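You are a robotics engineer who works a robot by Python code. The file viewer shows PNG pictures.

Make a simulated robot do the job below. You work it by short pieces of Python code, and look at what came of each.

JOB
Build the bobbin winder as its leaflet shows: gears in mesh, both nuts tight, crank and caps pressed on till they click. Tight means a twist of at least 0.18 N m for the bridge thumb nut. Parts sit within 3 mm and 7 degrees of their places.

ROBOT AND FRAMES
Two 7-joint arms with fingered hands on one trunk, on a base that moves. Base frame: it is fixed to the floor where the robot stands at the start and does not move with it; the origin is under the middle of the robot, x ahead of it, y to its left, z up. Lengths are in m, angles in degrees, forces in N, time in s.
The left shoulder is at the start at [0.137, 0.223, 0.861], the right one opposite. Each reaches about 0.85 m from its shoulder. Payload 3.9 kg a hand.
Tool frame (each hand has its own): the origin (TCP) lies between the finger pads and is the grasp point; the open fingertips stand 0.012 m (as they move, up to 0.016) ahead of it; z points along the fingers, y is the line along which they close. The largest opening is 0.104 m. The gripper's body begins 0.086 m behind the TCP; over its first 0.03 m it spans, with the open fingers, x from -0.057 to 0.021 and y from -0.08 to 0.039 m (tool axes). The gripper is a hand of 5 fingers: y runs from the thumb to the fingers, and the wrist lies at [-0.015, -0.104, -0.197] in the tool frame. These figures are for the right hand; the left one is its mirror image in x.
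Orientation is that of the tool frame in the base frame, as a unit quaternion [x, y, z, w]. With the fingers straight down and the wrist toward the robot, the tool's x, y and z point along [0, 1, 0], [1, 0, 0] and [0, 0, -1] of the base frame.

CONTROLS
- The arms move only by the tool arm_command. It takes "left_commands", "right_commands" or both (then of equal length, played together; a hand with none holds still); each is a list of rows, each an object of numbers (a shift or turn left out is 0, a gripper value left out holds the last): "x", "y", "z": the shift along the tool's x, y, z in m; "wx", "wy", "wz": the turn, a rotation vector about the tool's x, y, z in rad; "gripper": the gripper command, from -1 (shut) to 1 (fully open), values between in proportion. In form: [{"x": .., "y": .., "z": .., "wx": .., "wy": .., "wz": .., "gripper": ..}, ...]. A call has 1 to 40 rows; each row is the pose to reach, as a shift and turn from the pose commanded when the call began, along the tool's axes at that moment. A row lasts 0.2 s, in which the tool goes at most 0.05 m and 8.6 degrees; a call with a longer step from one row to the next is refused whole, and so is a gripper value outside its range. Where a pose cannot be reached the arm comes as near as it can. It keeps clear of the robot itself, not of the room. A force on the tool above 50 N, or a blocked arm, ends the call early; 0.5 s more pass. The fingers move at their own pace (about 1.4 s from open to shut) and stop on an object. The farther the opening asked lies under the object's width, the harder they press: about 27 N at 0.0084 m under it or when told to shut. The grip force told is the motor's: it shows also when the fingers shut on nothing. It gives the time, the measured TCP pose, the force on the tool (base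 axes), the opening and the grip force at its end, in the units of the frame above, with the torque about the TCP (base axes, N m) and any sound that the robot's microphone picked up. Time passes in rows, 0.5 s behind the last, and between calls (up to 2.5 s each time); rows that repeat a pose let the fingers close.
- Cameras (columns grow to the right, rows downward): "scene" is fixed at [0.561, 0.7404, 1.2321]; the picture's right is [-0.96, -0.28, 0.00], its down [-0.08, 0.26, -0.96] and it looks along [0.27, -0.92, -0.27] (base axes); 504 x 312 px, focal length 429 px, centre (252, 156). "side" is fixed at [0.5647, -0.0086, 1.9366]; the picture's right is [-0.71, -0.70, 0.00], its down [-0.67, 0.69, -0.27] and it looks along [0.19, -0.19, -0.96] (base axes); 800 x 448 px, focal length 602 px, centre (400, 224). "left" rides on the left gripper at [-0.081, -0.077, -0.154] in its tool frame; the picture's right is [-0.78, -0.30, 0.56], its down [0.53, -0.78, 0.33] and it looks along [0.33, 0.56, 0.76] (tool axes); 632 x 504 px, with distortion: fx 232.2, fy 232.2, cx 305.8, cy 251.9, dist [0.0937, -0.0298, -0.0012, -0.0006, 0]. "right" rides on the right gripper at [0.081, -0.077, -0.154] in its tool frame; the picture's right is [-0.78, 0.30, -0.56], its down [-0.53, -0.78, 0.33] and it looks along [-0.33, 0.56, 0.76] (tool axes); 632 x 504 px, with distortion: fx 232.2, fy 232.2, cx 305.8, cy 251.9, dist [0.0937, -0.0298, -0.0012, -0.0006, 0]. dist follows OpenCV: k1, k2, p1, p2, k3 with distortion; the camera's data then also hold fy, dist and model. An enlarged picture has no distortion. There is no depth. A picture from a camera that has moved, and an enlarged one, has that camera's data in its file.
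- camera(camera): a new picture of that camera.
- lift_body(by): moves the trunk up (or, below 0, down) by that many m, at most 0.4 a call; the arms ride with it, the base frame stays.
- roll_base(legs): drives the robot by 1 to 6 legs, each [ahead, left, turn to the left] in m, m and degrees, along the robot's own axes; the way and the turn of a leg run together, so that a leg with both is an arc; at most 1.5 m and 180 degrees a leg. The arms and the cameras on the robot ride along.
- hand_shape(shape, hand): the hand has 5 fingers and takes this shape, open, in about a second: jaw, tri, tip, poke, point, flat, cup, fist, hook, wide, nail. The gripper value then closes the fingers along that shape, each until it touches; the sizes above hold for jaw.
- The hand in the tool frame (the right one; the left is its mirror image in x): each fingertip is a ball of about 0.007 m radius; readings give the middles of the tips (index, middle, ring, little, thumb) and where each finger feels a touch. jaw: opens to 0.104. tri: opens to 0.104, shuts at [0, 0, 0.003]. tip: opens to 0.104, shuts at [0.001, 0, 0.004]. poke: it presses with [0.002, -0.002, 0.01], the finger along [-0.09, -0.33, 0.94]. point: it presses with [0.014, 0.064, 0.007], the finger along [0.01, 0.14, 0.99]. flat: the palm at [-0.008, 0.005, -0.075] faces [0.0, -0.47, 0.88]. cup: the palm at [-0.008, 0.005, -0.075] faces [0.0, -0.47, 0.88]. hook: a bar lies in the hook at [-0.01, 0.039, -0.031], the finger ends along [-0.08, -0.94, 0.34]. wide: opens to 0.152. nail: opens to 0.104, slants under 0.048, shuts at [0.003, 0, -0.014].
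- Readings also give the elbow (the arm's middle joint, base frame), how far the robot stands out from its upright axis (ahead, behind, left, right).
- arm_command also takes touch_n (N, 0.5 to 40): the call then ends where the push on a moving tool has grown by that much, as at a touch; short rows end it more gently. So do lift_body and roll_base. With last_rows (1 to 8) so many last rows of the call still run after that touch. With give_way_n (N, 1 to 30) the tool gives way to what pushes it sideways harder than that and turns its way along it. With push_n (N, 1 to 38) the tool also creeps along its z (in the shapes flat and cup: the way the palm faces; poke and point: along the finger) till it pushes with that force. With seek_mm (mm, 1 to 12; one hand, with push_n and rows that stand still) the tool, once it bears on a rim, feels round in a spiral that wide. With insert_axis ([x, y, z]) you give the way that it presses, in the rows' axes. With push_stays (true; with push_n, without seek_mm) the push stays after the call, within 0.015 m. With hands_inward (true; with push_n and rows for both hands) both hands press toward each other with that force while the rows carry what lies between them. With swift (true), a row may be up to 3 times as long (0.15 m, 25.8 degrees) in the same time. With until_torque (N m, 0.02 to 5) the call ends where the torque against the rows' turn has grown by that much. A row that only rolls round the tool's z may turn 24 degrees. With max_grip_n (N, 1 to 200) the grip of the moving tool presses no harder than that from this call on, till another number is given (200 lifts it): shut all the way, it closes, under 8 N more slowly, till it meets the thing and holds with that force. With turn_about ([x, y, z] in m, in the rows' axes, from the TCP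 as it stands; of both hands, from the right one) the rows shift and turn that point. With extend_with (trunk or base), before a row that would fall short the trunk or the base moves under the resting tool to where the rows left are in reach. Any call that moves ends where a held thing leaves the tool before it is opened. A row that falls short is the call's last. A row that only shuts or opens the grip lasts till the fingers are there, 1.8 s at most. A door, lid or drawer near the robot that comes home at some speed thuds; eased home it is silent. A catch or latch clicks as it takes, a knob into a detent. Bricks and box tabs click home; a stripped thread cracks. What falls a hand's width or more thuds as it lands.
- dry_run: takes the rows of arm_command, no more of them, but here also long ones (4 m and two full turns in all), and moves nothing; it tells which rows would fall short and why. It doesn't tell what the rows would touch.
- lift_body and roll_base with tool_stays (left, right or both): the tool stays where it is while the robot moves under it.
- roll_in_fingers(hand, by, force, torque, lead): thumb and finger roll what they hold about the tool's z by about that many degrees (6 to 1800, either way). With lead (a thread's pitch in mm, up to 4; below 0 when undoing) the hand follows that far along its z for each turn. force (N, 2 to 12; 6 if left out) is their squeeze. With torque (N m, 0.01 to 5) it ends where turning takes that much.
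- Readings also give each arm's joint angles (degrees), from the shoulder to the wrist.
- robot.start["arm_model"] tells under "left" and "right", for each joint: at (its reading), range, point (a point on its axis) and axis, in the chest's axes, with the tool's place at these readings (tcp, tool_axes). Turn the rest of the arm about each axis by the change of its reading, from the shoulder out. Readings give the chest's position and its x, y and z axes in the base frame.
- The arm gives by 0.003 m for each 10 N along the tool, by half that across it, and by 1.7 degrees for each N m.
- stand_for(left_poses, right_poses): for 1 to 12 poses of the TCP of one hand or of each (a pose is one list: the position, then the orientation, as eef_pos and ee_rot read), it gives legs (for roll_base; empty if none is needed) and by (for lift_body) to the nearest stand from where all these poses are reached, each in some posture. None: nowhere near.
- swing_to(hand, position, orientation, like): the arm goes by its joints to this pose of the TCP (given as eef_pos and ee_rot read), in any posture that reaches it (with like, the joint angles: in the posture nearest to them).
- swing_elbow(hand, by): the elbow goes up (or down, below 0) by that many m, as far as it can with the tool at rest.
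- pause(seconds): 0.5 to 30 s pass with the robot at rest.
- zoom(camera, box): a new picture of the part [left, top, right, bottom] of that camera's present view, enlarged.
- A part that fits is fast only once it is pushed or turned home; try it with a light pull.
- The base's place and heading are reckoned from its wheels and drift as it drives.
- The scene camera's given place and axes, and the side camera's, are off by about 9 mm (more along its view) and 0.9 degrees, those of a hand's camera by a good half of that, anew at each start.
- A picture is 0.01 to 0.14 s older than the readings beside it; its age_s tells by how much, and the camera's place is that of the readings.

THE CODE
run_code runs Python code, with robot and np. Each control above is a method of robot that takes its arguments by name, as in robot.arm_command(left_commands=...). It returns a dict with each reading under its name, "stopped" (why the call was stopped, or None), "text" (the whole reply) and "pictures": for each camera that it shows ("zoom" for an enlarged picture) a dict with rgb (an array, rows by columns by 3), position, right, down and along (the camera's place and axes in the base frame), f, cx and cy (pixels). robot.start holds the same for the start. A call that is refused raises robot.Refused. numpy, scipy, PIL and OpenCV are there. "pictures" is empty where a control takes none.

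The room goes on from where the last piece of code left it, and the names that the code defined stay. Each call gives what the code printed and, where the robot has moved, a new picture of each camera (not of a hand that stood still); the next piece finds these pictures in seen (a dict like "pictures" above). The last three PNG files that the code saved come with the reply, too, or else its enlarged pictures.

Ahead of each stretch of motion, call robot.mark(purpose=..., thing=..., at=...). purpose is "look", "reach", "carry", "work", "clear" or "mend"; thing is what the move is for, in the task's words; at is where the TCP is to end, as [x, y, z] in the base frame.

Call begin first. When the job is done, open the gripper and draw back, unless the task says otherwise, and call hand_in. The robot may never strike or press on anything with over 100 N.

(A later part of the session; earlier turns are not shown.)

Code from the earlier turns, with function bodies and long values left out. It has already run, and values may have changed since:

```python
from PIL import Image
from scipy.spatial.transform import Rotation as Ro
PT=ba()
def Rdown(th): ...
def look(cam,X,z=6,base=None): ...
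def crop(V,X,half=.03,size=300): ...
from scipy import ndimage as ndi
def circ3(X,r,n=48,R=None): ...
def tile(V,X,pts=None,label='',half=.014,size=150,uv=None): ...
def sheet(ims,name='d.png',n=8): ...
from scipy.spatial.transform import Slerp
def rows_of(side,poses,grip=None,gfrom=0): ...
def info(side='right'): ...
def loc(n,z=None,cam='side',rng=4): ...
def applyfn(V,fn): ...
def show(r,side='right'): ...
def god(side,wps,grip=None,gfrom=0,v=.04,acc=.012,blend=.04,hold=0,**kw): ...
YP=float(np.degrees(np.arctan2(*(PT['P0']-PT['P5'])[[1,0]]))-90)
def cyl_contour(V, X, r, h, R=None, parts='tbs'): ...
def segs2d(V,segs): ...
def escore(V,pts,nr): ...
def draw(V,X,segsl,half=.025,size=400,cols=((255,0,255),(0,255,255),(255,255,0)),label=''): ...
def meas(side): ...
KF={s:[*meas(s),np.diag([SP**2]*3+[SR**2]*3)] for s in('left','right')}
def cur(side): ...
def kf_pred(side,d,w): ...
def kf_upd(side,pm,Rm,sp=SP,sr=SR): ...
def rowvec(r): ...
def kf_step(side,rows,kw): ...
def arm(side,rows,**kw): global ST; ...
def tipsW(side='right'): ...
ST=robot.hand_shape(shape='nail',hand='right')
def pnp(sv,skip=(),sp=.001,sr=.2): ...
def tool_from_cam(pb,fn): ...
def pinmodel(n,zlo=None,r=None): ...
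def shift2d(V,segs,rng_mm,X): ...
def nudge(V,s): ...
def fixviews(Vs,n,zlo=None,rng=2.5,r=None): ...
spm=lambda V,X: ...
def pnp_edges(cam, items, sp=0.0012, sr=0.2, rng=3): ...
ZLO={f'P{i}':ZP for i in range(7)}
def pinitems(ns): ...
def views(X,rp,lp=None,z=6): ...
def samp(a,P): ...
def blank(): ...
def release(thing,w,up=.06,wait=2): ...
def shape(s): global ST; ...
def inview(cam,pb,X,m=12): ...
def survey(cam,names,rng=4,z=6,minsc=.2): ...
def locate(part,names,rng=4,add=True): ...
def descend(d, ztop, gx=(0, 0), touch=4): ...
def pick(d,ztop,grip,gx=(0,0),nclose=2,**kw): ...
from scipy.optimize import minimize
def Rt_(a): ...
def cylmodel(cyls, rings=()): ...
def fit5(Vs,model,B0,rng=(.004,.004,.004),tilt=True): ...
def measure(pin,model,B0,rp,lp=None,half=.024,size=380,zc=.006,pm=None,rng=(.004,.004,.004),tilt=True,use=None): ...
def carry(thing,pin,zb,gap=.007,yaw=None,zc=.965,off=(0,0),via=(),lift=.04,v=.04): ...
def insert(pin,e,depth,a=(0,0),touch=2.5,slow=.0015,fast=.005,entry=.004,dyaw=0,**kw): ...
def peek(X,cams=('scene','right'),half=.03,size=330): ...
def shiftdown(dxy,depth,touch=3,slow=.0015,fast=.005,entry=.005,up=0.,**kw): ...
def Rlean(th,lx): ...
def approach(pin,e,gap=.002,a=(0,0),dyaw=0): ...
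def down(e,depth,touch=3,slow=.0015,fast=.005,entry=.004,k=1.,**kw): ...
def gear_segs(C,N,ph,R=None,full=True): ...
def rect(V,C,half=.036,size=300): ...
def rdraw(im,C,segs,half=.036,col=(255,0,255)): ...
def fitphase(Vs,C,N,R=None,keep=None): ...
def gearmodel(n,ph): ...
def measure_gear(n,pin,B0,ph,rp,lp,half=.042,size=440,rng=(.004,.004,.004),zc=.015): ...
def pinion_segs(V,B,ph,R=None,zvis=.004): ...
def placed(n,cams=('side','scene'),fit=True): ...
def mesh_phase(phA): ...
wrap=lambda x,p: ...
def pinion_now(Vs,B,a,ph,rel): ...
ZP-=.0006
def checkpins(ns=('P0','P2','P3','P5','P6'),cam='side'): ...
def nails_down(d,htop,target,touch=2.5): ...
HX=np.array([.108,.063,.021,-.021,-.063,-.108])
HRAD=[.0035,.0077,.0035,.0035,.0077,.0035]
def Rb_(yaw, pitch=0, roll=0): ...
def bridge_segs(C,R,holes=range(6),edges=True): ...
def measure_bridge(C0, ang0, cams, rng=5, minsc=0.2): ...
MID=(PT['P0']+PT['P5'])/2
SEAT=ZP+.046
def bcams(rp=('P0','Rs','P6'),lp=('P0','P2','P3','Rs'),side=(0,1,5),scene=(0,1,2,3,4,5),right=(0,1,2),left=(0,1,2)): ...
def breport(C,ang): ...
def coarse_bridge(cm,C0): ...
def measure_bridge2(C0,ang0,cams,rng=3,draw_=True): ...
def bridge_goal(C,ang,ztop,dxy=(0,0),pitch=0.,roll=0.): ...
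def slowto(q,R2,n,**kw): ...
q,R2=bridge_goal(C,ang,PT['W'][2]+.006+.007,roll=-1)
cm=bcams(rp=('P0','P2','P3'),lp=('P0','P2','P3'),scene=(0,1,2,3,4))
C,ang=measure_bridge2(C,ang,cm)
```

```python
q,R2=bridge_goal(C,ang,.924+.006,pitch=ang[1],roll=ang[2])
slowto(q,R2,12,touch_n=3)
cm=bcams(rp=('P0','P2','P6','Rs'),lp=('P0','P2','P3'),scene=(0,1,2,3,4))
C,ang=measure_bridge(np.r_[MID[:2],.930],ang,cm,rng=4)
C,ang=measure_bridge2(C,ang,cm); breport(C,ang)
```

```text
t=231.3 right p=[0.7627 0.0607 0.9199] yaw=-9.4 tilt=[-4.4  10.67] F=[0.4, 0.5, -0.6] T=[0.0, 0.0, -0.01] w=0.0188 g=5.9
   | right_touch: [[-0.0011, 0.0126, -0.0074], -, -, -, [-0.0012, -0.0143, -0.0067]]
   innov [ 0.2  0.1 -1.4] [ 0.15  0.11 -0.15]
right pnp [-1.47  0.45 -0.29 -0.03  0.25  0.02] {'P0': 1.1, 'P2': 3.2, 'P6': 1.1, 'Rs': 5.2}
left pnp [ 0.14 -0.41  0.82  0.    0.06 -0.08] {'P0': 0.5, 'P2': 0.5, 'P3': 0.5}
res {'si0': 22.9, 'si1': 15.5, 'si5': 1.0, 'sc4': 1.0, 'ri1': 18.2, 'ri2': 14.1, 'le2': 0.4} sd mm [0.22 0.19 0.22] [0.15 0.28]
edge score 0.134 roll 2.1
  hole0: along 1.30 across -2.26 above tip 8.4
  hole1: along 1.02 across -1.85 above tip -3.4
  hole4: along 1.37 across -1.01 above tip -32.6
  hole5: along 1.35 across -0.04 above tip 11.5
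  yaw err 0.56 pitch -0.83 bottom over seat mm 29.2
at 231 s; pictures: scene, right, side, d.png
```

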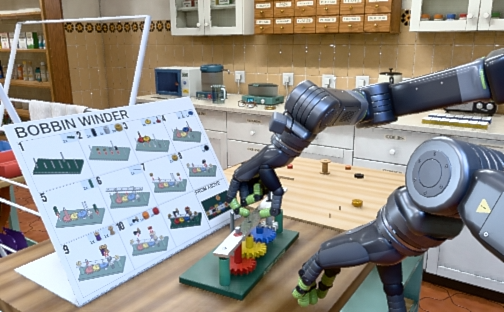

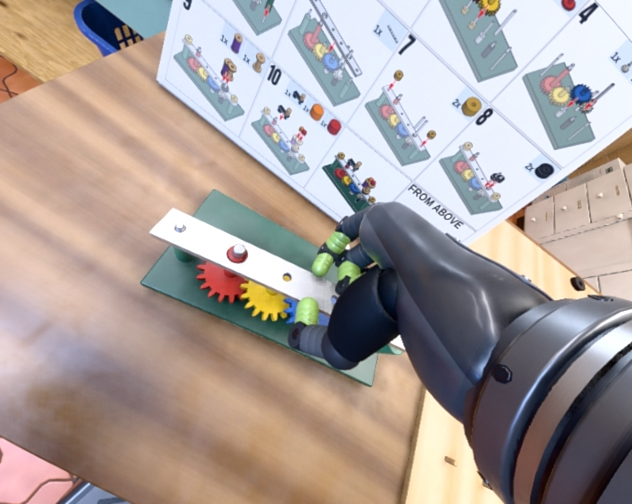

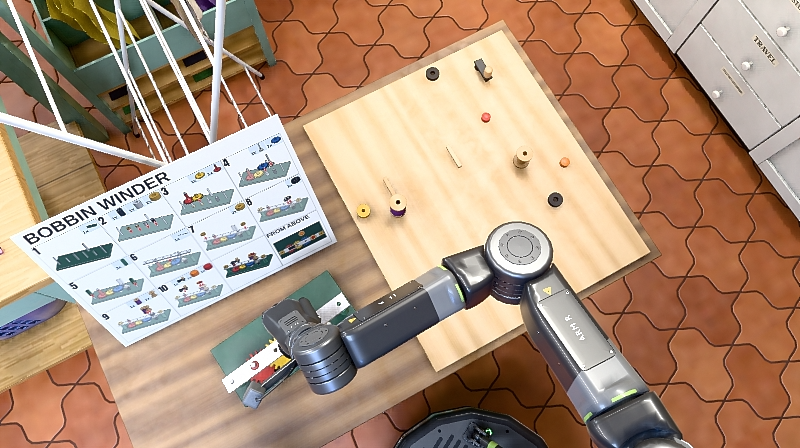

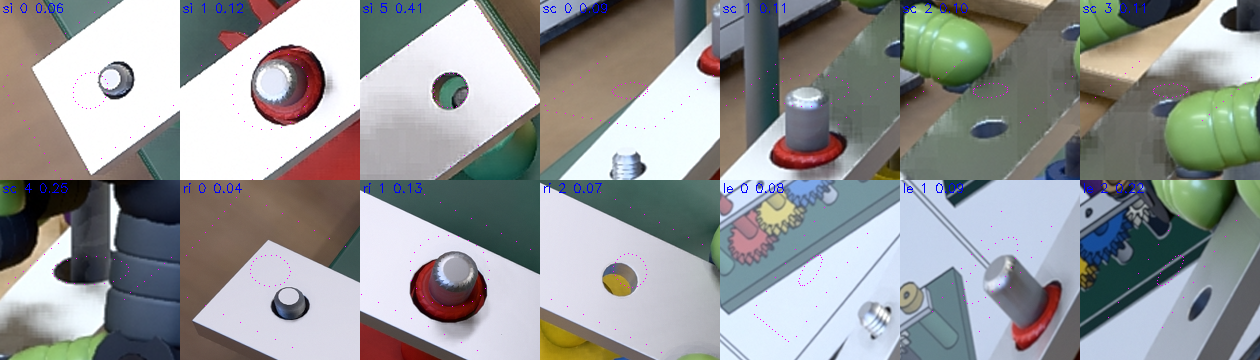

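```python
cm=bcams(rp=('P0','P6','Rs'),lp=('P0','P2','P3'),scene=(0,1,2,3,4))
C,ang=measure_bridge(np.r_[MID[:2]+[0,.0005],.9265],[YP,-6,0],cm,rng=4)
C,ang=measure_bridge2(C,ang,cm); breport(C,ang)
```

```text
right pnp [-1.07  0.43 -0.28 -0.03  0.16 -0.01] {'P0': 0.6, 'P6': 0.6, 'Rs': 5.9}
left pnp [ 0.14 -0.41  0.82  0.    0.06 -0.08] {'P0': 0.5, 'P2': 0.5, 'P3': 0.5}
res {'si0': 1.0, 'si1': 0.3, 'si5': 0.4, 'sc0': 0.2, 'sc1': 1.4, 'sc2': 1.3, 'sc4': 2.0, 'ri0': 1.1, 'ri1': 1.2, 'ri2': 2.4, 'le0': 2.4, 'le1': 2.1, 'le2': 0.8} sd mm [0.13 0.12 0.2 ] [0.09 0.15]
edge score 0.32 roll 3.8
  hole0: along -0.82 across -0.66 above tip -10.2
  hole1: along -0.73 across -0.83 above tip -16.9
  hole4: along 0.60 across -1.62 above tip -32.1
  hole5: along 0.94 across -1.24 above tip 17.1
  yaw err -0.18 pitch -7.28 bottom over seat mm 22.7
at 231 s; pictures: d.png
```

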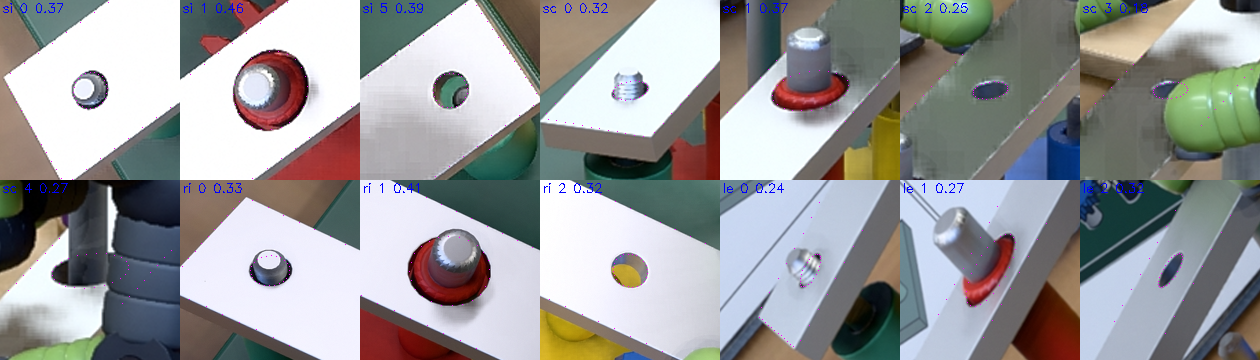

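```python
def bmove(across,along,dz,droll=0,dpitch=0,n=8,**kw):
    p,R=cur('right'); Ru=Rb_(YP); piv=p+R@np.array([-.001,0,-.008]); Q=Ro.from_rotvec(np.radians(droll)*Ru[:,0]-np.radians(dpitch)*Ru[:,1]).as_matrix(); U=Rdown(YP)
    return slowto(piv+U@np.array([along,across,dz])+Q@(p-piv),Q@R,n,**kw)
bmove(.0006,0,.012,droll=-2.5,dpitch=-2.5,n=9,touch_n=4)
cm=bcams(rp=('P0','P6','Rs'),lp=('P0','P3','Rs'),scene=(0,1,2,3,4))
C,ang=measure_bridge(np.r_[MID[:2]+[0,.0005],.9155],[YP,-5.6,1],cm,rng=4)
C,ang=measure_bridge2(C,ang,cm); breport(C,ang)
```

```text
t=233.5 right p=[0.7635 0.0603 0.9078] yaw=-9.6 tilt=[-2.4   7.83] F=[1.0, 1.0, -1.6] T=[0.0, 0.01, 0.01] w=0.0188 g=6.0
   | right_touch: [[-0.0006, 0.0118, -0.0067], -, -, -, [-0.0009, -0.014, -0.0069]]
   innov [-0.6  0.9  0.2] [ 0.18  0.18 -0.18]
right pnp [ 0.28 -0.87  0.33  0.13  0.24 -0.  ] {'P0': 0.5, 'P6': 0.5, 'Rs': 5.9}
left pnp [ 0.44  0.74 -0.85  0.01  0.08  0.07] {'P0': 0.5, 'P3': 16.9, 'Rs': 10.0}
res {'si0': 0.3, 'si1': 0.4, 'si5': 0.2, 'sc0': 0.3, 'sc1': 0.3, 'sc2': 0.3, 'sc4': 0.1, 'ri0': 0.3, 'ri1': 1.2, 'ri2': 0.9, 'le0': 2.6, 'le1': 1.1, 'le2': 3.2} sd mm [0.1  0.1  0.16] [0.07 0.12]
edge score 0.299 roll 0.5
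  hole0: along -0.83 across 0.73 above tip -18.4
  hole1: along -0.94 across 0.86 above tip -26.8
  hole4: along -0.13 across 0.89 above tip -46.9
  hole5: along 0.01 across 1.56 above tip 0.5
  yaw err 0.2 pitch -5.02 bottom over seat mm 10.4
at 234 s; pictures: scene, right, side, d.png
```

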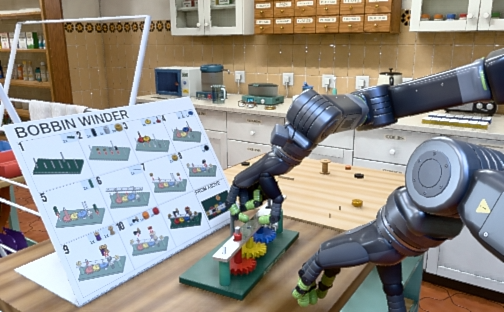

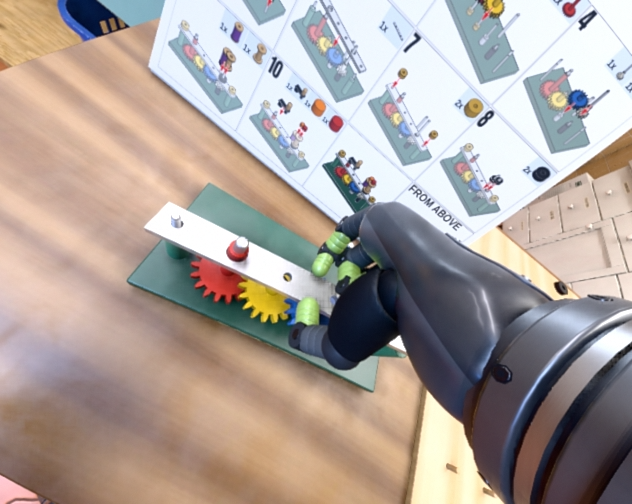

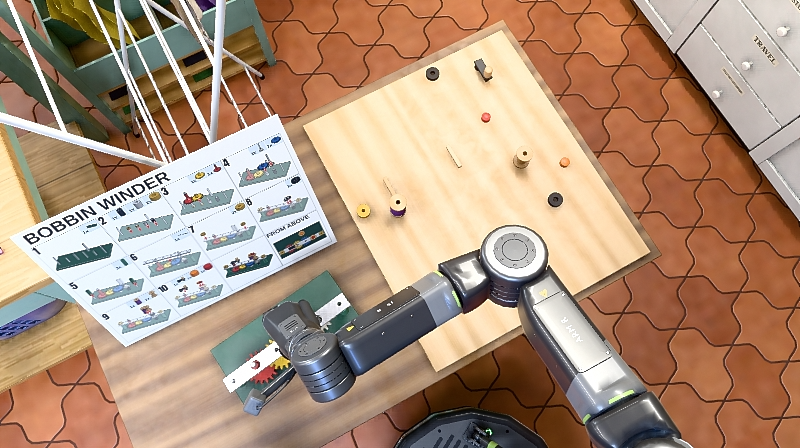

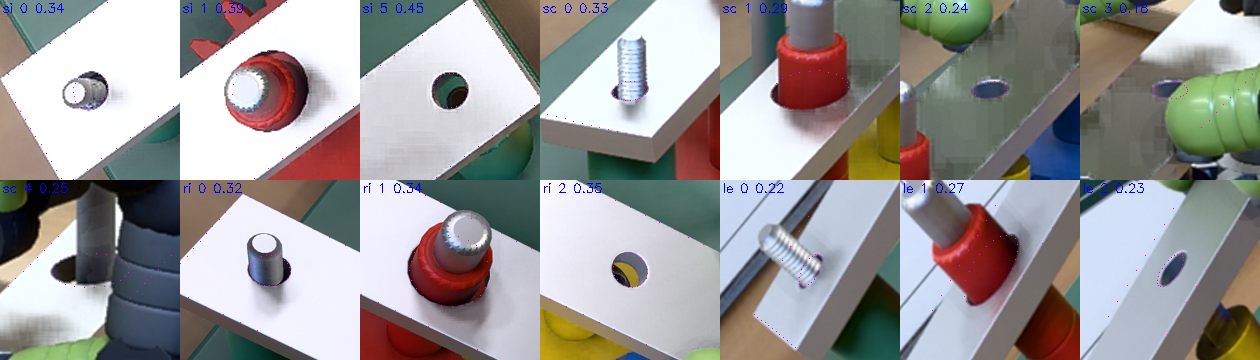

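```python
p,R=cur('right'); U=Rdown(YP); q=p+U@np.array([.0002,-.001,0])
arm('right',rows_of('right',[(q,R),(q,R)]+[(q-[0,0,z],R) for z in np.arange(.001,.0131,.001)]),touch_n=4)
dz=q[2]-cur('right')[0][2]; print('down',dz)
cm=bcams(rp=('P0','P6'),lp=('P0','P6'),scene=(0,1,2,3,4),left=())
h=max(0,.0104-dz); C,ang=measure_bridge(np.r_[MID[:2],SEAT+.006+h],[YP,-np.degrees(h/.119),0],cm,rng=4)
C,ang=measure_bridge2(C,ang,cm); breport(C,ang)
```

```text
t=235.3 right p=[0.7626 0.0606 0.9066] yaw=-9.6 tilt=[-2.41  7.84] F=[0.1, 0.1, 0.0] T=[0.02, 0.02, -0.03] w=0.0194 g=5.5
   | right_touch: [[-0.0008, 0.0116, -0.0084], -, -, -, [0.0002, -0.015, -0.0068]]
   | stopped in row 7 (right hand): the force on the tool changed by as much as was asked; the commanded pose now lies on the row's line, as far along as the tool got
   innov [ 0.2 -0.6  0. ] [ 0.17  0.17 -0.18]
down 0.0011823815681146765
right pnp [-0.78 -0.24  0.61  0.05 -0.08 -0.07] {'P0': 0.1, 'P6': 0.2}
left pnp [ 0.27 -0.96  1.28 -0.1   0.01  0.  ] {'P0': 0.5, 'P6': 20.7}
res {'si0': 0.8, 'si1': 1.1, 'si5': 1.8, 'sc0': 0.7, 'sc1': 0.7, 'sc2': 1.0, 'sc3': 0.7, 'sc4': 0.6, 'ri0': 0.0, 'ri1': 2.0, 'ri2': 2.6} sd mm [0.12 0.13 0.15] [0.08 0.12]
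edge score 0.303 roll -3.7
  hole0: along 0.15 across -0.25 above tip -18.6
  hole1: along 0.03 across -0.71 above tip -27.2
  hole4: along 0.81 across -2.33 above tip -47.6
  hole5: along 0.95 across -2.24 above tip -0.3
  yaw err -0.55 pitch -4.85 bottom over seat mm 9.8
at 235 s; pictures: scene, side, d.png
```

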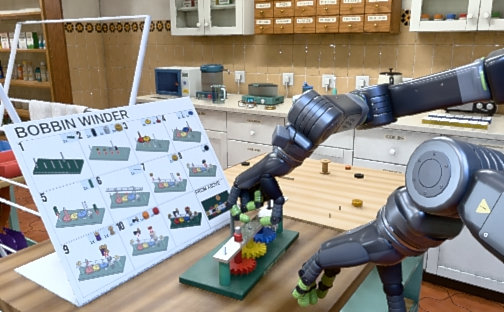

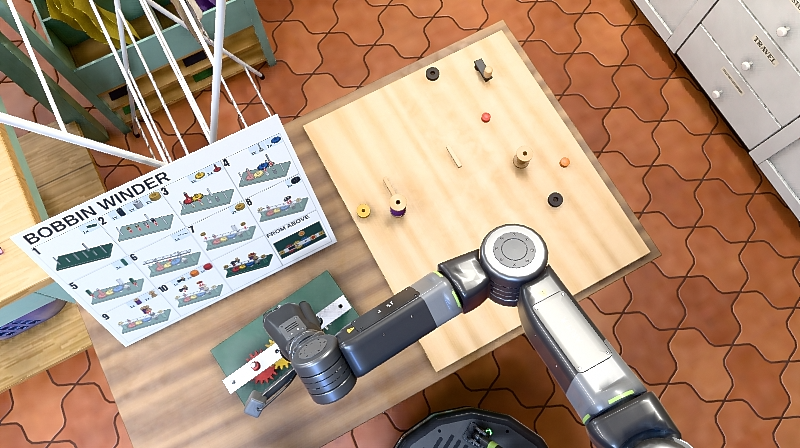

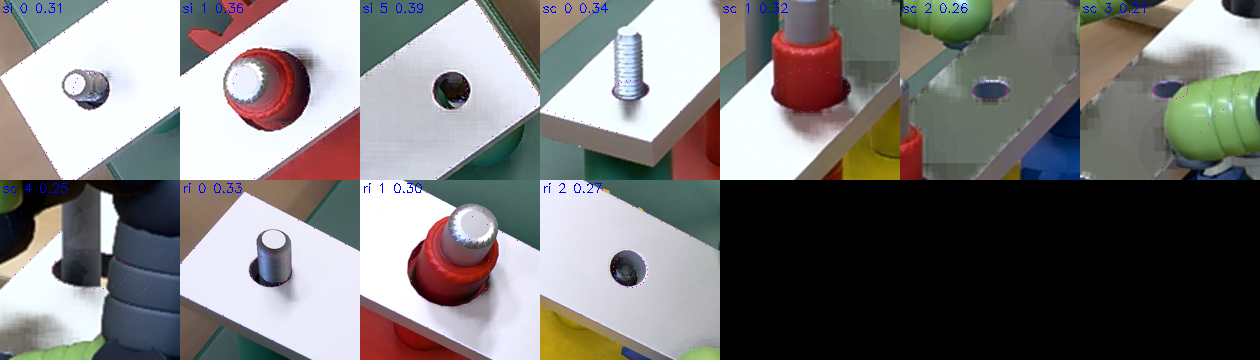

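```python
p,R=cur('right'); U=Rdown(YP); ax=[float(v) for v in R.T@np.array([0,0,-1.])]
rows=rows_of('right',[(p+U@np.array([-.0005,.0012,0])*min(1,i/8),R) for i in range(1,21)])
try: arm('right',rows,push_n=2.5,insert_axis=ax)
except robot.Refused as ex:
    print('refused',ex); arm('right',rows,push_n=2.5)
dz=p[2]-cur('right')[0][2]; print('down',dz)
cm=bcams(rp=('P0','P6'),lp=('P0','P6'),scene=(0,1,2,3,4),left=())
h=max(0,.0098-dz); C,ang=measure_bridge(np.r_[MID[:2],SEAT+.006+h],[YP,-np.degrees(h/.119),0],cm,rng=4)
C,ang=measure_bridge2(C,ang,cm); breport(C,ang)
```

```text
t=239.5 right p=[0.763  0.0603 0.8964] yaw=-9.6 tilt=[-2.41  7.85] F=[-0.4, 1.1, 2.5] T=[0.01, -0.02, 0.07] w=0.0195 g=6.1
   | right_mean force: [-0.08, 0.07, -0.08]
   | right_touch: [[0.0003, 0.0125, -0.0089], -, -, -, [0.0007, -0.0145, -0.0083]]
   innov [ -0.4  -0.5 -10.3] [ 0.15 -0.   -0.18]
down 0.010178214185965095
right pnp [ 0.93 -0.69  0.66  0.11  0.1  -0.12] {'P0': 0.2, 'P6': 0.3}
left pnp [ 0.12 -0.74  0.76 -0.14 -0.    0.18] {'P0': 0.5, 'P6': 0.7}
res {'si0': 0.9, 'si1': 1.0, 'si5': 0.8, 'sc0': 0.1, 'sc1': 0.6, 'sc2': 0.3, 'sc4': 0.5, 'ri0': 1.2, 'ri1': 1.6, 'ri2': 2.1} sd mm [0.12 0.13 0.17] [0.08 0.12]
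edge score 0.293 roll -1.3
  hole0: along 0.15 across 0.82 above tip -19.2
  hole1: along -0.13 across 0.63 above tip -31.6
  hole4: along 0.19 across -0.21 above tip -62.7
  hole5: along 0.17 across 0.15 above tip -19.2
  yaw err -0.2 pitch -0.02 bottom over seat mm 0.1
at 240 s; pictures: scene, right, side, d.png
```

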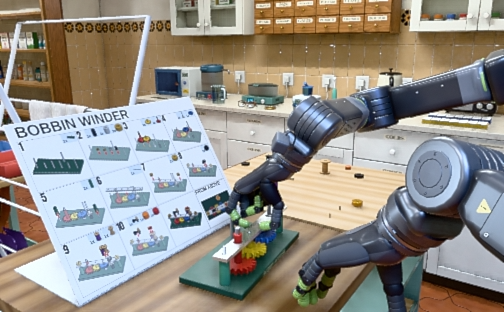

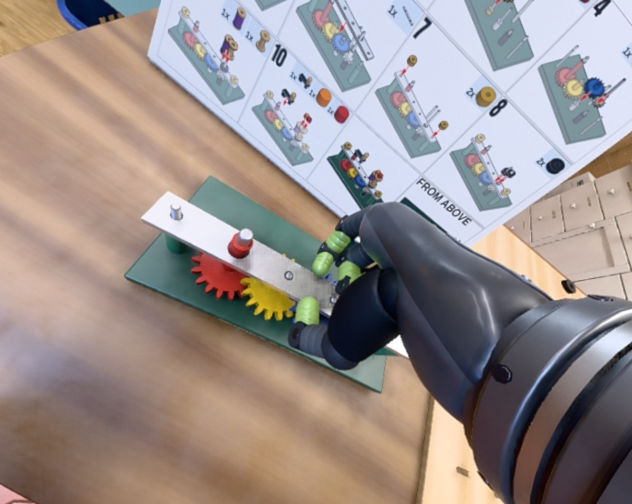

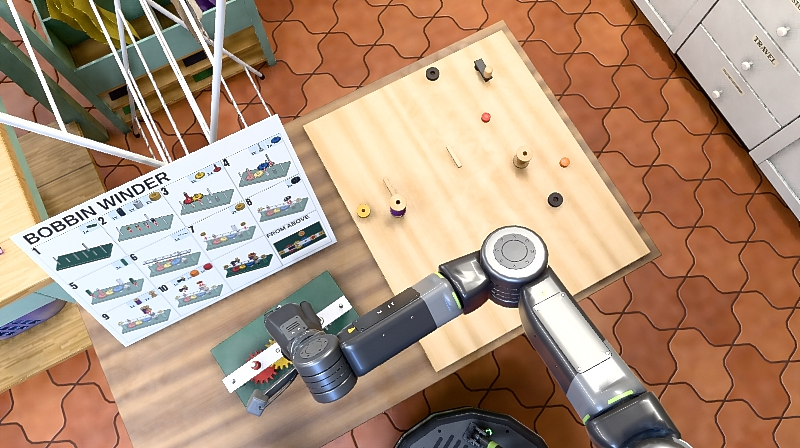

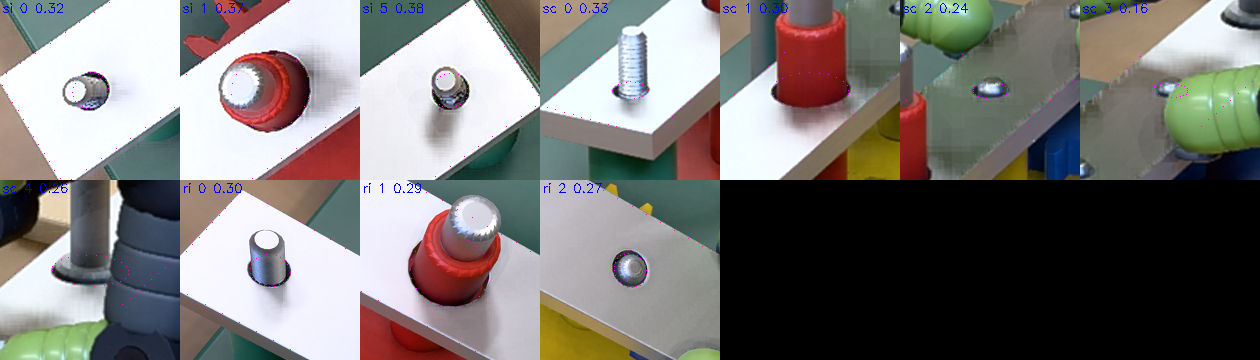

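```python
def release_up(thing,w,up=.085,wait=2):
    p,R=cur('right'); robot.mark(purpose='clear',thing=thing,at=[float(p[0]),float(p[1]),float(p[2]+up)])
    zs=[0]*wait+[z for z in (.005,.017,.035,.06,.085,.11) if z<up-.004]+[up]
    return arm('right',rows_of('right',[(p+[0,0,z],R) for z in zs],w))
release_up('bridge',.036,.085)
X,sc,_,_=loc('nutB'); print(X,sc,PT['nutB'])
T=np.r_[PT['nutB'][:2],.878]
robot.mark(purpose='reach',thing='bridge thumb nut',at=[float(T[0]),float(T[1]),.843])
god('right',[([.69,-.09,.985],Rdown(-8)),([T[0]+.01,T[1],.94],Rdown(-3)),(T,None)],grip=.038,blend=.05); info()
d,pt,Rt,sv=locate('nutB',['nutB','nutA','spool','P5','P3','washA','bob'])
checkpins()
X=PT['P0']-[0,0,.007]; V=look('scene',X); V2=look('left',X)
Image.fromarray(np.hstack([crop(V,X,.012,450)[0],crop(V2,X,.012,450)[0],crop(look('scene',PT['P2'],3),PT['P2']-[0,0,.015],.085,450)[0]])).save('d.png')
# thread pitch from the ridges on the post
for W in(V,V2):
    zz=np.arange(.9065,.9165,.00005); d_=W.o-PT['P0']; d_[2]=0; d_/=np.linalg.norm(d_)
    P=W.proj(np.c_[np.tile(PT['P0'][:2]+d_[:2]*.003,(len(zz),1)),zz]); g=samp(W.img.astype(np.float32),P).mean(1); g-=ndi.uniform_filter1d(g,40)
    ps=np.arange(.7,3,.02); print(W.cam,'pitch mm',ps[np.argmax([abs((g*np.exp(2j*np.pi*zz*1000/q)).sum()) for q in ps])])
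```

```text
t=242.2 right p=[0.7628 0.0601 0.9819] yaw=-9.6 tilt=[-2.41  7.87] F=[-0.2, 0.6, 0.5] T=[0.01, -0.01, 0.02] w=0.036 g=0.0
   innov [-2.1 -2.   0.9] [ 0.15  0.16 -0.16]
[ 0.601  -0.2408  0.8599] 0.11883411903178696 [ 0.6019 -0.2451  0.8599]
t=246.2 right p=[ 0.6022 -0.2452  0.8782] yaw=-3.0 tilt=[ 0.01 -0.01] F=[-0.7, 0.8, -0.3] T=[0.04, -0.01, 0.02] w=0.0378 g=0.0
   innov [2.2 0.5 0.4] [-0.17 -0.16 -0.08]
tips [[0.0014, 0.0255, -0.0143], [-0.0088, -0.0042, -0.0464], [-0.0248, -0.0071, -0.0549], [-0.0362, -0.0078, -0.0624], [0.002, -0.027, -0.0151]] 
q [53.2, 95.2, -81.1, 138.3, 29.3, -55.5, 80.3] elbow [0.3342, -0.4792, 1.1937] chest [0.202, 0.0562, 1.1868]
pnp [-0.41 -0.66 -0.39 -0.08 -0.05 -0.12] {'nutB': 0.7, 'nutA': 2.5, 'spool': 0.6, 'washA': 0.8}
tool by cam [ 0.6055 -0.244   0.8776] [ 0.02 -0.15] minus cmd mm [ 3.3  1.2 -0.5] | part in tool [-0.0013 -0.0035  0.0177]
pins moved {'P0': [-0.1, -0.0, 0.38], 'P2': [0.1, -0.0, 0.37], 'P3': [-0.0, 0.0, 0.37], 'P5': [-0.1, -0.0, 0.37], 'P6': [0.0, 0.0, 0.35]}
scene pitch mm 1.0000000000000002
left pitch mm 1.0000000000000002
at 246 s; pictures: scene, right, side, d.png
```

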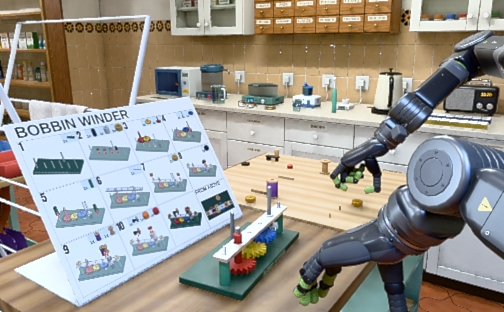

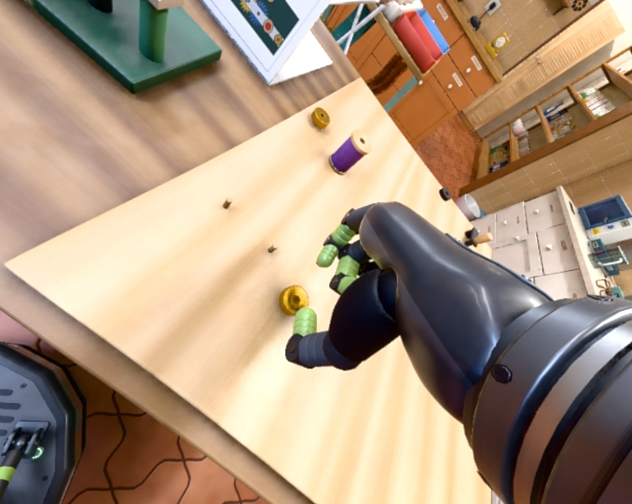

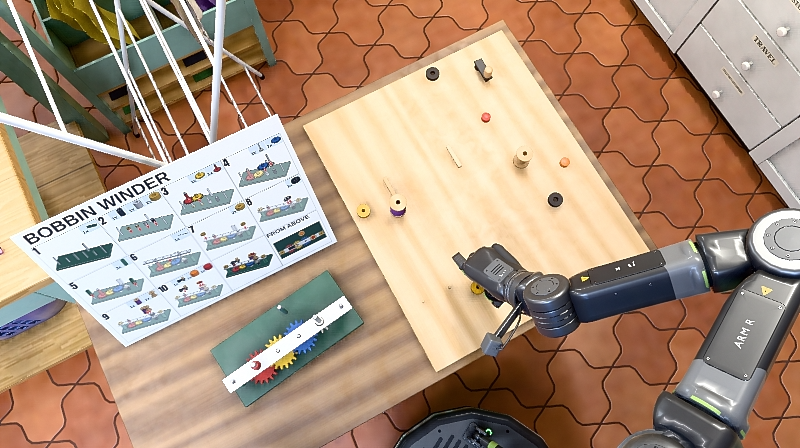

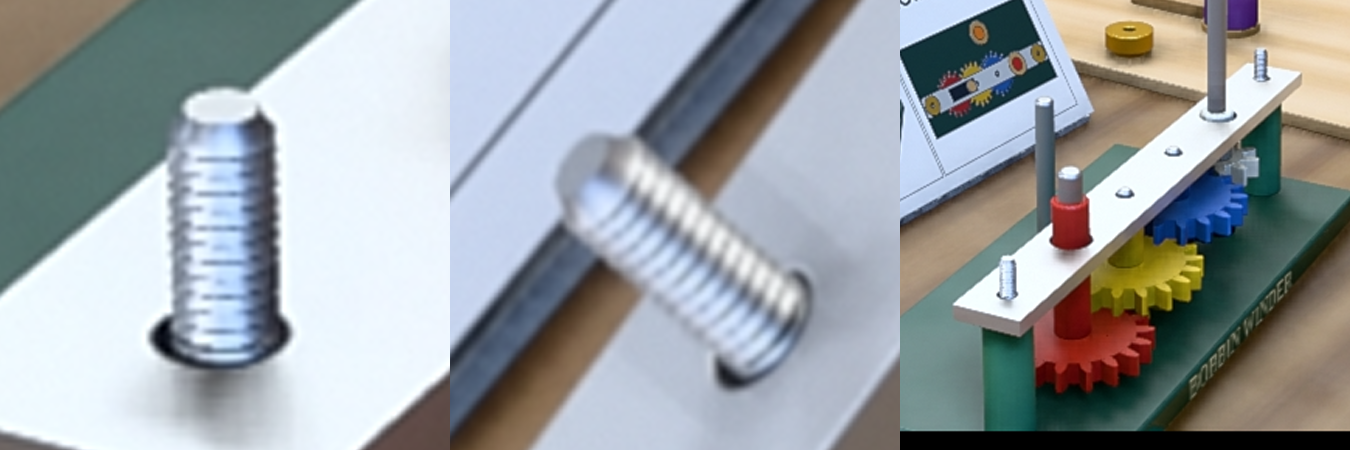

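```python
pick(d,-.017,6,gx=(.0025,-.0005),nclose=3)
ZLO.update(P0=SEAT+.004,P5=SEAT+.004,Rs=ZP+.067)
zb=.0129-.017
B0=carry('bridge thumb nut','P0',zb,gap=.007,yaw=12,zc=.965,lift=.05,via=[([.635,-.17,.965],Rdown(0)),([.685,.05,.965],Rdown(8))],off=(.002,-.001),v=.035)
mnut=cylmodel([(.0128,.004,.0129,'tbs')],[(.0125,.0129,('right',)),(.0035,.0129,('right','scene'))])
e,a,Vs=measure('P0',mnut,B0,['P0','W','P5','Rs'],['P0','Rs','P6','W'],zc=.008,half=.026)
```

```text
t=249.6 right p=[ 0.5988 -0.248   0.8433] yaw=-3.0 tilt=[ 0.03 -0.03] F=[0.7, 1.0, 1.0] T=[-0.02, -0.03, -0.02] w=0.0187 g=6.3
   | right_mean force: [-0.05, -0.11, 0.17]
   | right_touch: [[0.003, 0.0107, -0.0143], -, -, -, [0.0021, -0.0127, -0.0153]]
   innov [ 1.2 -2.1 -0.5] [-0.15 -0.15 -0.1 ]
tips [[0.0039, 0.0156, -0.0137], [-0.0094, -0.0036, -0.0531], [-0.0247, -0.0071, -0.0619], [-0.0348, -0.0082, -0.0659], [0.002, -0.0172, -0.0144]]
t=254.8 right p=[0.7832 0.1648 0.9209] yaw=12.0 tilt=[ 0.   -0.02] F=[0.0, -0.1, -0.1] T=[0.01, 0.02, 0.01] w=0.018 g=6.4
   | right_touch: [[0.003, 0.013, -0.0133], -, -, -, [0.0018, -0.0122, -0.0148]]
   innov [-0.3  1.3 -1.1] [ 0.02 -0.16  0.34]
q [75.8, 14.9, -79.1, 84.3, 39.8, -79.4, 67.1] elbow [0.5993, -0.1628, 1.0987]
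right pnp [-0.02 -1.96 -0.16 -0.12  0.2   0.2 ] {'P0': 12.4, 'W': 4.1, 'P5': 0.4, 'Rs': 3.3}
left pnp [ 0.61 -1.25  1.42  0.12  0.2  -0.47] {'P0': 27.2, 'Rs': 1.2, 'P6': 0.5, 'W': 0.7}
bottom rel pin mm [2.8  2.73 5.59] lean deg [-2.8  1.2] score 0.238
tool by cam - cmd [1.8 2.4 0.1] bottom in tool [ 0.0025  0.0013 -0.0029]
at 255 s; pictures: scene, right, side, d.png
```

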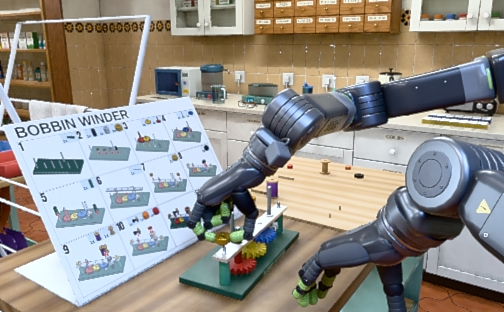

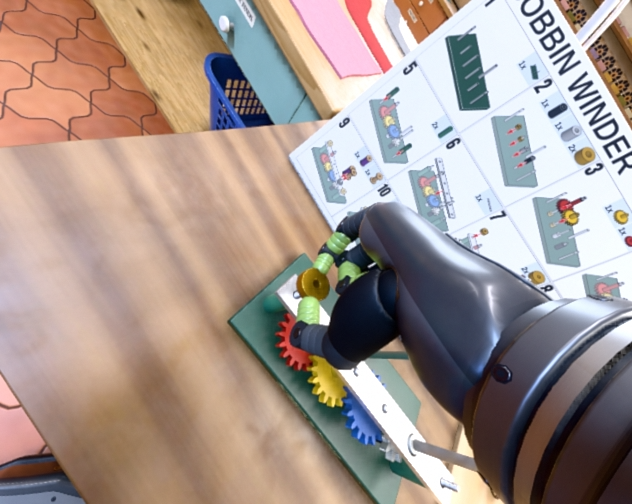

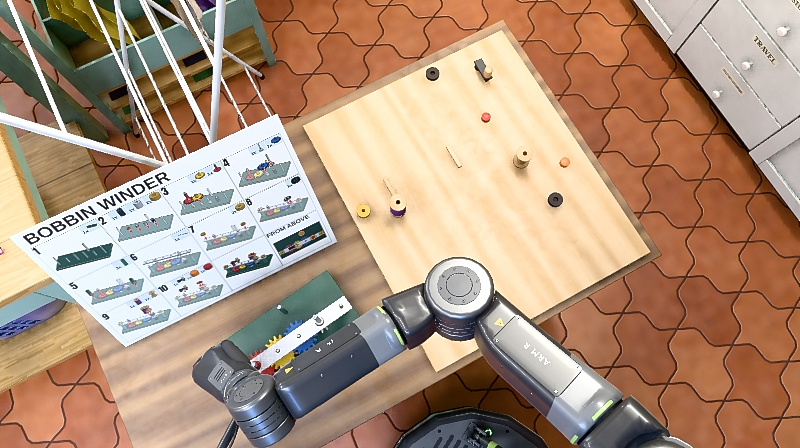

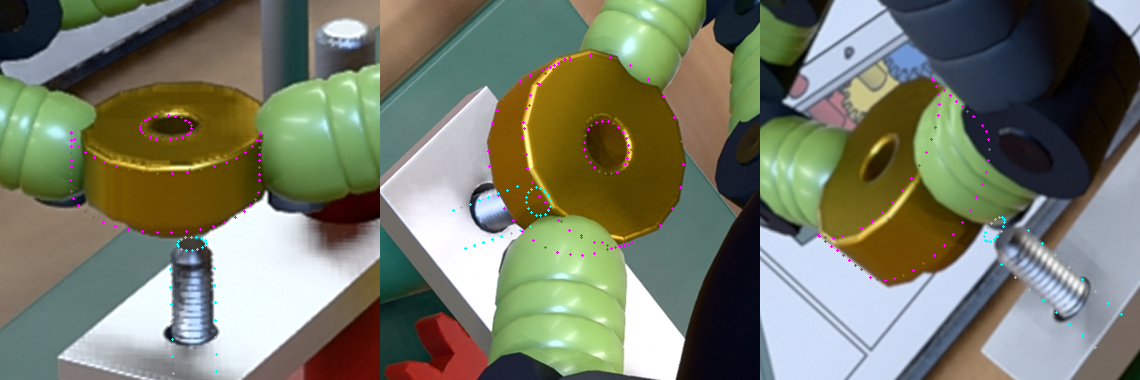

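```python
Vb=[look('side',PT['P5']),look('side',PT['P3']),look('scene',PT['P0']),look('scene',PT['P3'])]
cmS={'side':(robot.camera(camera='side')['pictures']['side'],None,(2,3,4,5)),'scene':(robot.camera(camera='scene')['pictures']['scene'],None,(0,3,4,5))}
Cb,angb=measure_bridge2(np.r_[MID[:2],SEAT+.006],[YP,0,0],cmS,draw_=False); breport(Cb,angb); Cb[2]=SEAT+.006; RB=Rb_(angb[0])
def bend(i):
    sg=np.sign(HX[i]); L=[np.array([[sg*.1218,y,0] for y in np.linspace(-.011,.011,12)])]+[np.array([[x*sg,s_*.0125,0] for x in np.linspace(.1,.12,8)]) for s_ in(1,-1)]+[circ3([HX[i],0,0],.0035,16)]
    return [Cb+l@RB.T for l in L]
def postmodel(n):
    i=0 if n=='P0' else 5
    return lambda V,Y:[S+(Y-PT[n]) for S in bend(i)]+[circ3(Y,.002,16)]+cyl_contour(V,Y-[0,0,.0018],.003,.010,parts='s')
def dviews(X,pm,P,cams=('scene','right','left'),rng=3.5,z=6):
    Vs=[]
    for c in cams:
        V=look(c,X,z); s,sc=shift2d(V,pm(V,P),rng if c in('left','right') else .6,P); nudge(V,s); print(c,'shift',(s*V.mm(P)).round(2),round(float(sc),2),end='; '); Vs.append(V)
    print(); return Vs
def dmeasure(pin,model,B0,pm,cams=('scene','right','left'),half=.022,size=420,zc=.004,tilt=False,rng=(.004,.004,.004),z=6):
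    X=PT[pin]+[0,0,zc]; Vs=dviews(X,pm,PT[pin],cams,z=z); B,a,sc=fit5(Vs,model,B0,rng,tilt)
    print('bottom rel pin mm',((B-PT[pin])*1000).round(2),'lean deg',np.degrees(a).round(1),'score',round(float(sc),3))
    Image.fromarray(np.hstack([draw(V,X,[model(V,B,a),pm(V,PT[pin])],half=half,size=size) for V in Vs])).save('d.png'); return B-PT[pin],a,Vs
mnut=cylmodel([(.0127,.004,.0127,'tkb')],[(.0032,.0129,('right','scene','left')),(.0032,.0129,('right','scene','left'))])
e,a,Vs=dmeasure('P0',mnut,PT['P0']+[.002,.002,.006],postmodel('P0'))
```

```text
edge score 0.358 roll -2.4
  hole0: along 0.23 across 0.75 above tip -19.7
  hole1: along -0.05 across 0.43 above tip -32.0
  hole4: along 0.27 across -0.80 above tip -62.8
  hole5: along 0.25 across -0.58 above tip -19.2
  yaw err -0.38 pitch -0.13 bottom over seat mm -0.1
scene shift [-0.03  0.39] 0.33; right shift [-0.69  0.56] 0.26; left shift [0.38 2.14] 0.24; 
bottom rel pin mm [1.3 2.7 6.2] lean deg [0. 0.] score 0.277
at 255 s; pictures: d.png
```

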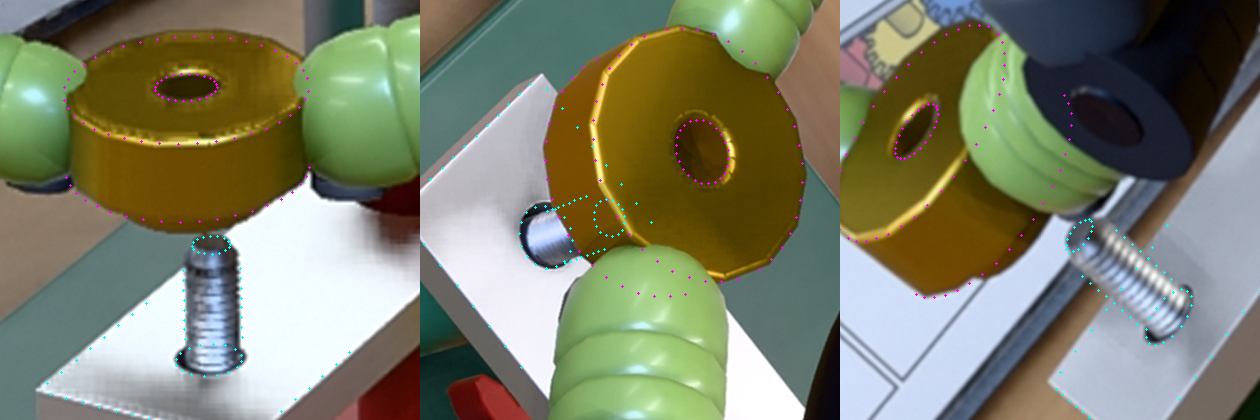

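```python
B0=approach('P0',e,.002)
e,a,Vs=dmeasure('P0',mnut,B0,postmodel('P0'),rng=(.0035,.0035,.0025))
if np.linalg.norm(e[:2])<.0025:
    dz=down(e,.0135,touch=2.5,slow=.001,entry=.014,k=.8)
    e,a,Vs=dmeasure('P0',mnut,PT['P0']-[0,0,dz],postmodel('P0'),tilt=True,rng=(.003,.003,.003))
```

```text
t=255.5 right p=[0.7817 0.1621 0.9165] yaw=12.1 tilt=[ 0.01 -0.02] F=[0.6, -0.1, 0.4] T=[0.0, 0.01, 0.0] w=0.018 g=5.6
   | right_touch: [[0.0038, 0.0123, -0.0133], -, -, -, [0.0015, -0.0115, -0.0152]]
   innov [-1.4 -0.3 -0.9] [ 0.03 -0.16  0.31]
scene shift [-0.03  0.45] 0.29; right shift [0.36 1.02] 0.22; left shift [0.52 2.19] 0.22; 
bottom rel pin mm [ 0.27 -1.43  2.08] lean deg [0. 0.] score 0.277
t=257.4 right p=[0.7816 0.1631 0.9121] yaw=12.1 tilt=[ 0.02 -0.02] F=[0.6, 0.6, -0.9] T=[-0.04, -0.01, 0.01] w=0.0177 g=5.8
   | right_touch: [[0.0026, 0.0122, -0.0144], -, -, -, [0.0019, -0.0126, -0.0144]]
   | stopped in row 7 (right hand): the force on the tool changed by as much as was asked; the commanded pose now lies on the row's line, as far along as the tool got
   innov [ 1.5 -1.7 -0. ] [ 0.04 -0.15  0.29]
   depth on pin mm 2.4
scene shift [-0.08  0.5 ] 0.23; right shift [-1.58 -0.31] 0.18; left shift [0.42 2.23] 0.21; 
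bottom rel pin mm [-0.22 -0.53 -2.08] lean deg [-0.6  0.2] score 0.291
at 257 s; pictures: scene, right, side, d.png
```

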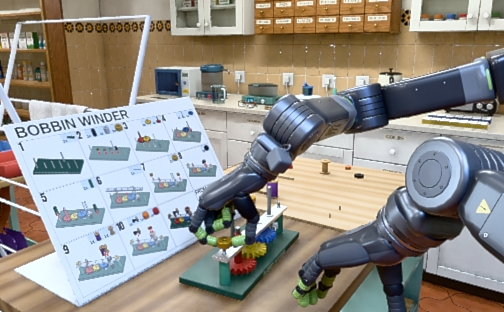

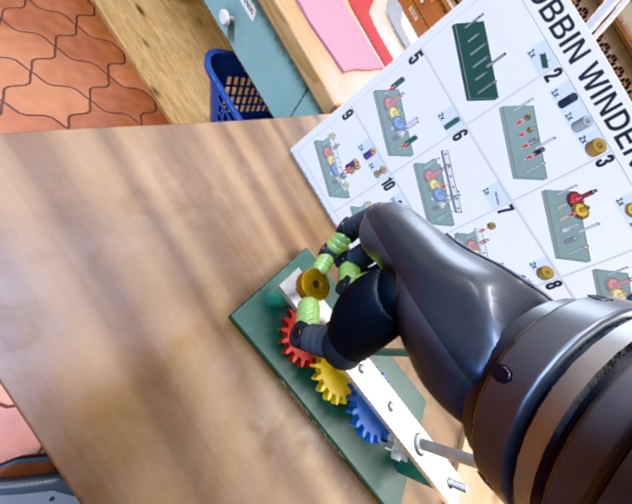

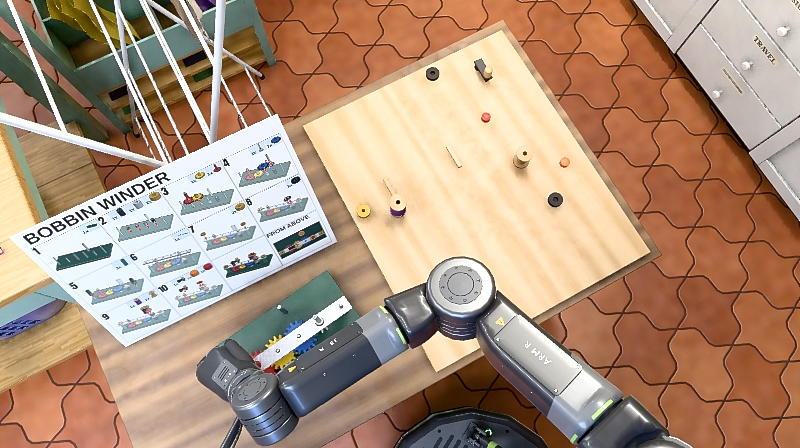

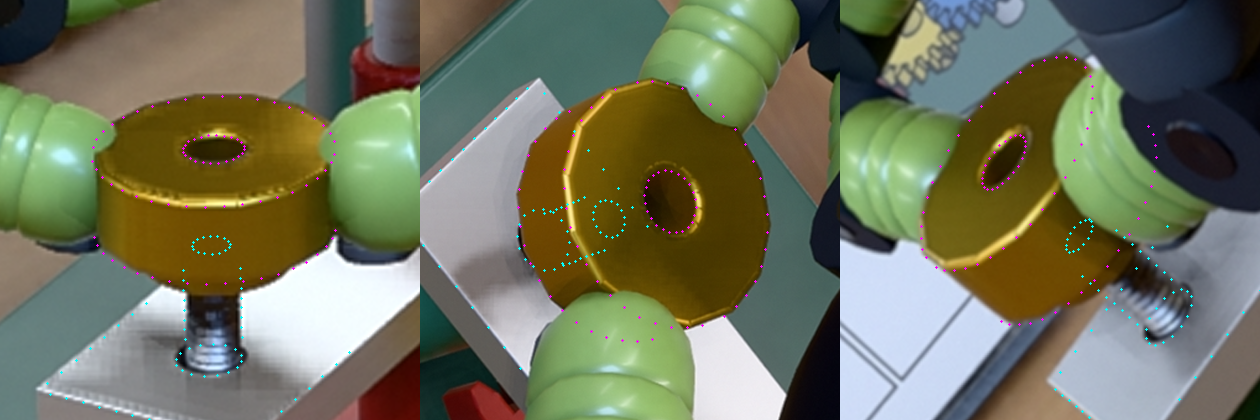

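```python
def resync(side='right',sxy=.001,syaw=.01):
    P=KF[side][2]; P[2,2]+=.01**2; P[0,0]+=sxy**2; P[1,1]+=sxy**2; P[5,5]+=syaw**2; kf_upd(side,*meas(side))
def roll(**kw):
    global ST
    ST=robot.roll_in_fingers(hand='right',**kw); resync(syaw=.2); show(ST); print(ST['right_fingertips'])
robot.mark(purpose='work',thing='bridge thumb nut',at=[float(PT['P0'][0]),float(PT['P0'][1]),.901])
arm('right',[dict(z=0.)]*3,push_n=2)
roll(by=360,lead=1,force=6)
e,a,Vs=dmeasure('P0',mnut,PT['P0']-[0,0,.003],postmodel('P0'),tilt=True,rng=(.002,.002,.003))
```

```text
t=258.4 right p=[0.7816 0.1632 0.91  ] yaw=12.1 tilt=[ 0.02 -0.02] F=[2.3, -0.5, 0.6] T=[0.0, 0.04, -0.04] w=0.0178 g=6.5
   | right_mean force: [1.74, 0.12, -0.03]
   | right_touch: [[0.0023, 0.0122, -0.0129], -, -, -, [0.0024, -0.0131, -0.0153]]
   innov [-0.1  0.3 -2.1] [0.02 0.02 0.13]
t=282.8 right p=[0.7811 0.1635 0.9098] yaw=12.3 tilt=[ 0.02 -0.02] F=[0.1, 0.1, -0.5] T=[-0.03, 0.02, -0.02] w=0.0255 g=0.0
   | fingers rolled: 358.0
   | strokes: 12
[[0.008, 0.0205, -0.013], [-0.0093, -0.0034, -0.0522], [-0.026, -0.0058, -0.0591], [-0.0358, -0.0067, -0.0653], [-0.0032, -0.0203, -0.0154]]
scene shift [ 0.18 -0.23] 0.18; right shift [-0.75 -0.09] 0.18; left shift [-1.97  0.25] 0.16; 
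bottom rel pin mm [-4.02  2.59 -4.86] lean deg [ 1.3 -0.4] score 0.186
at 283 s; pictures: scene, right, side, d.png
```

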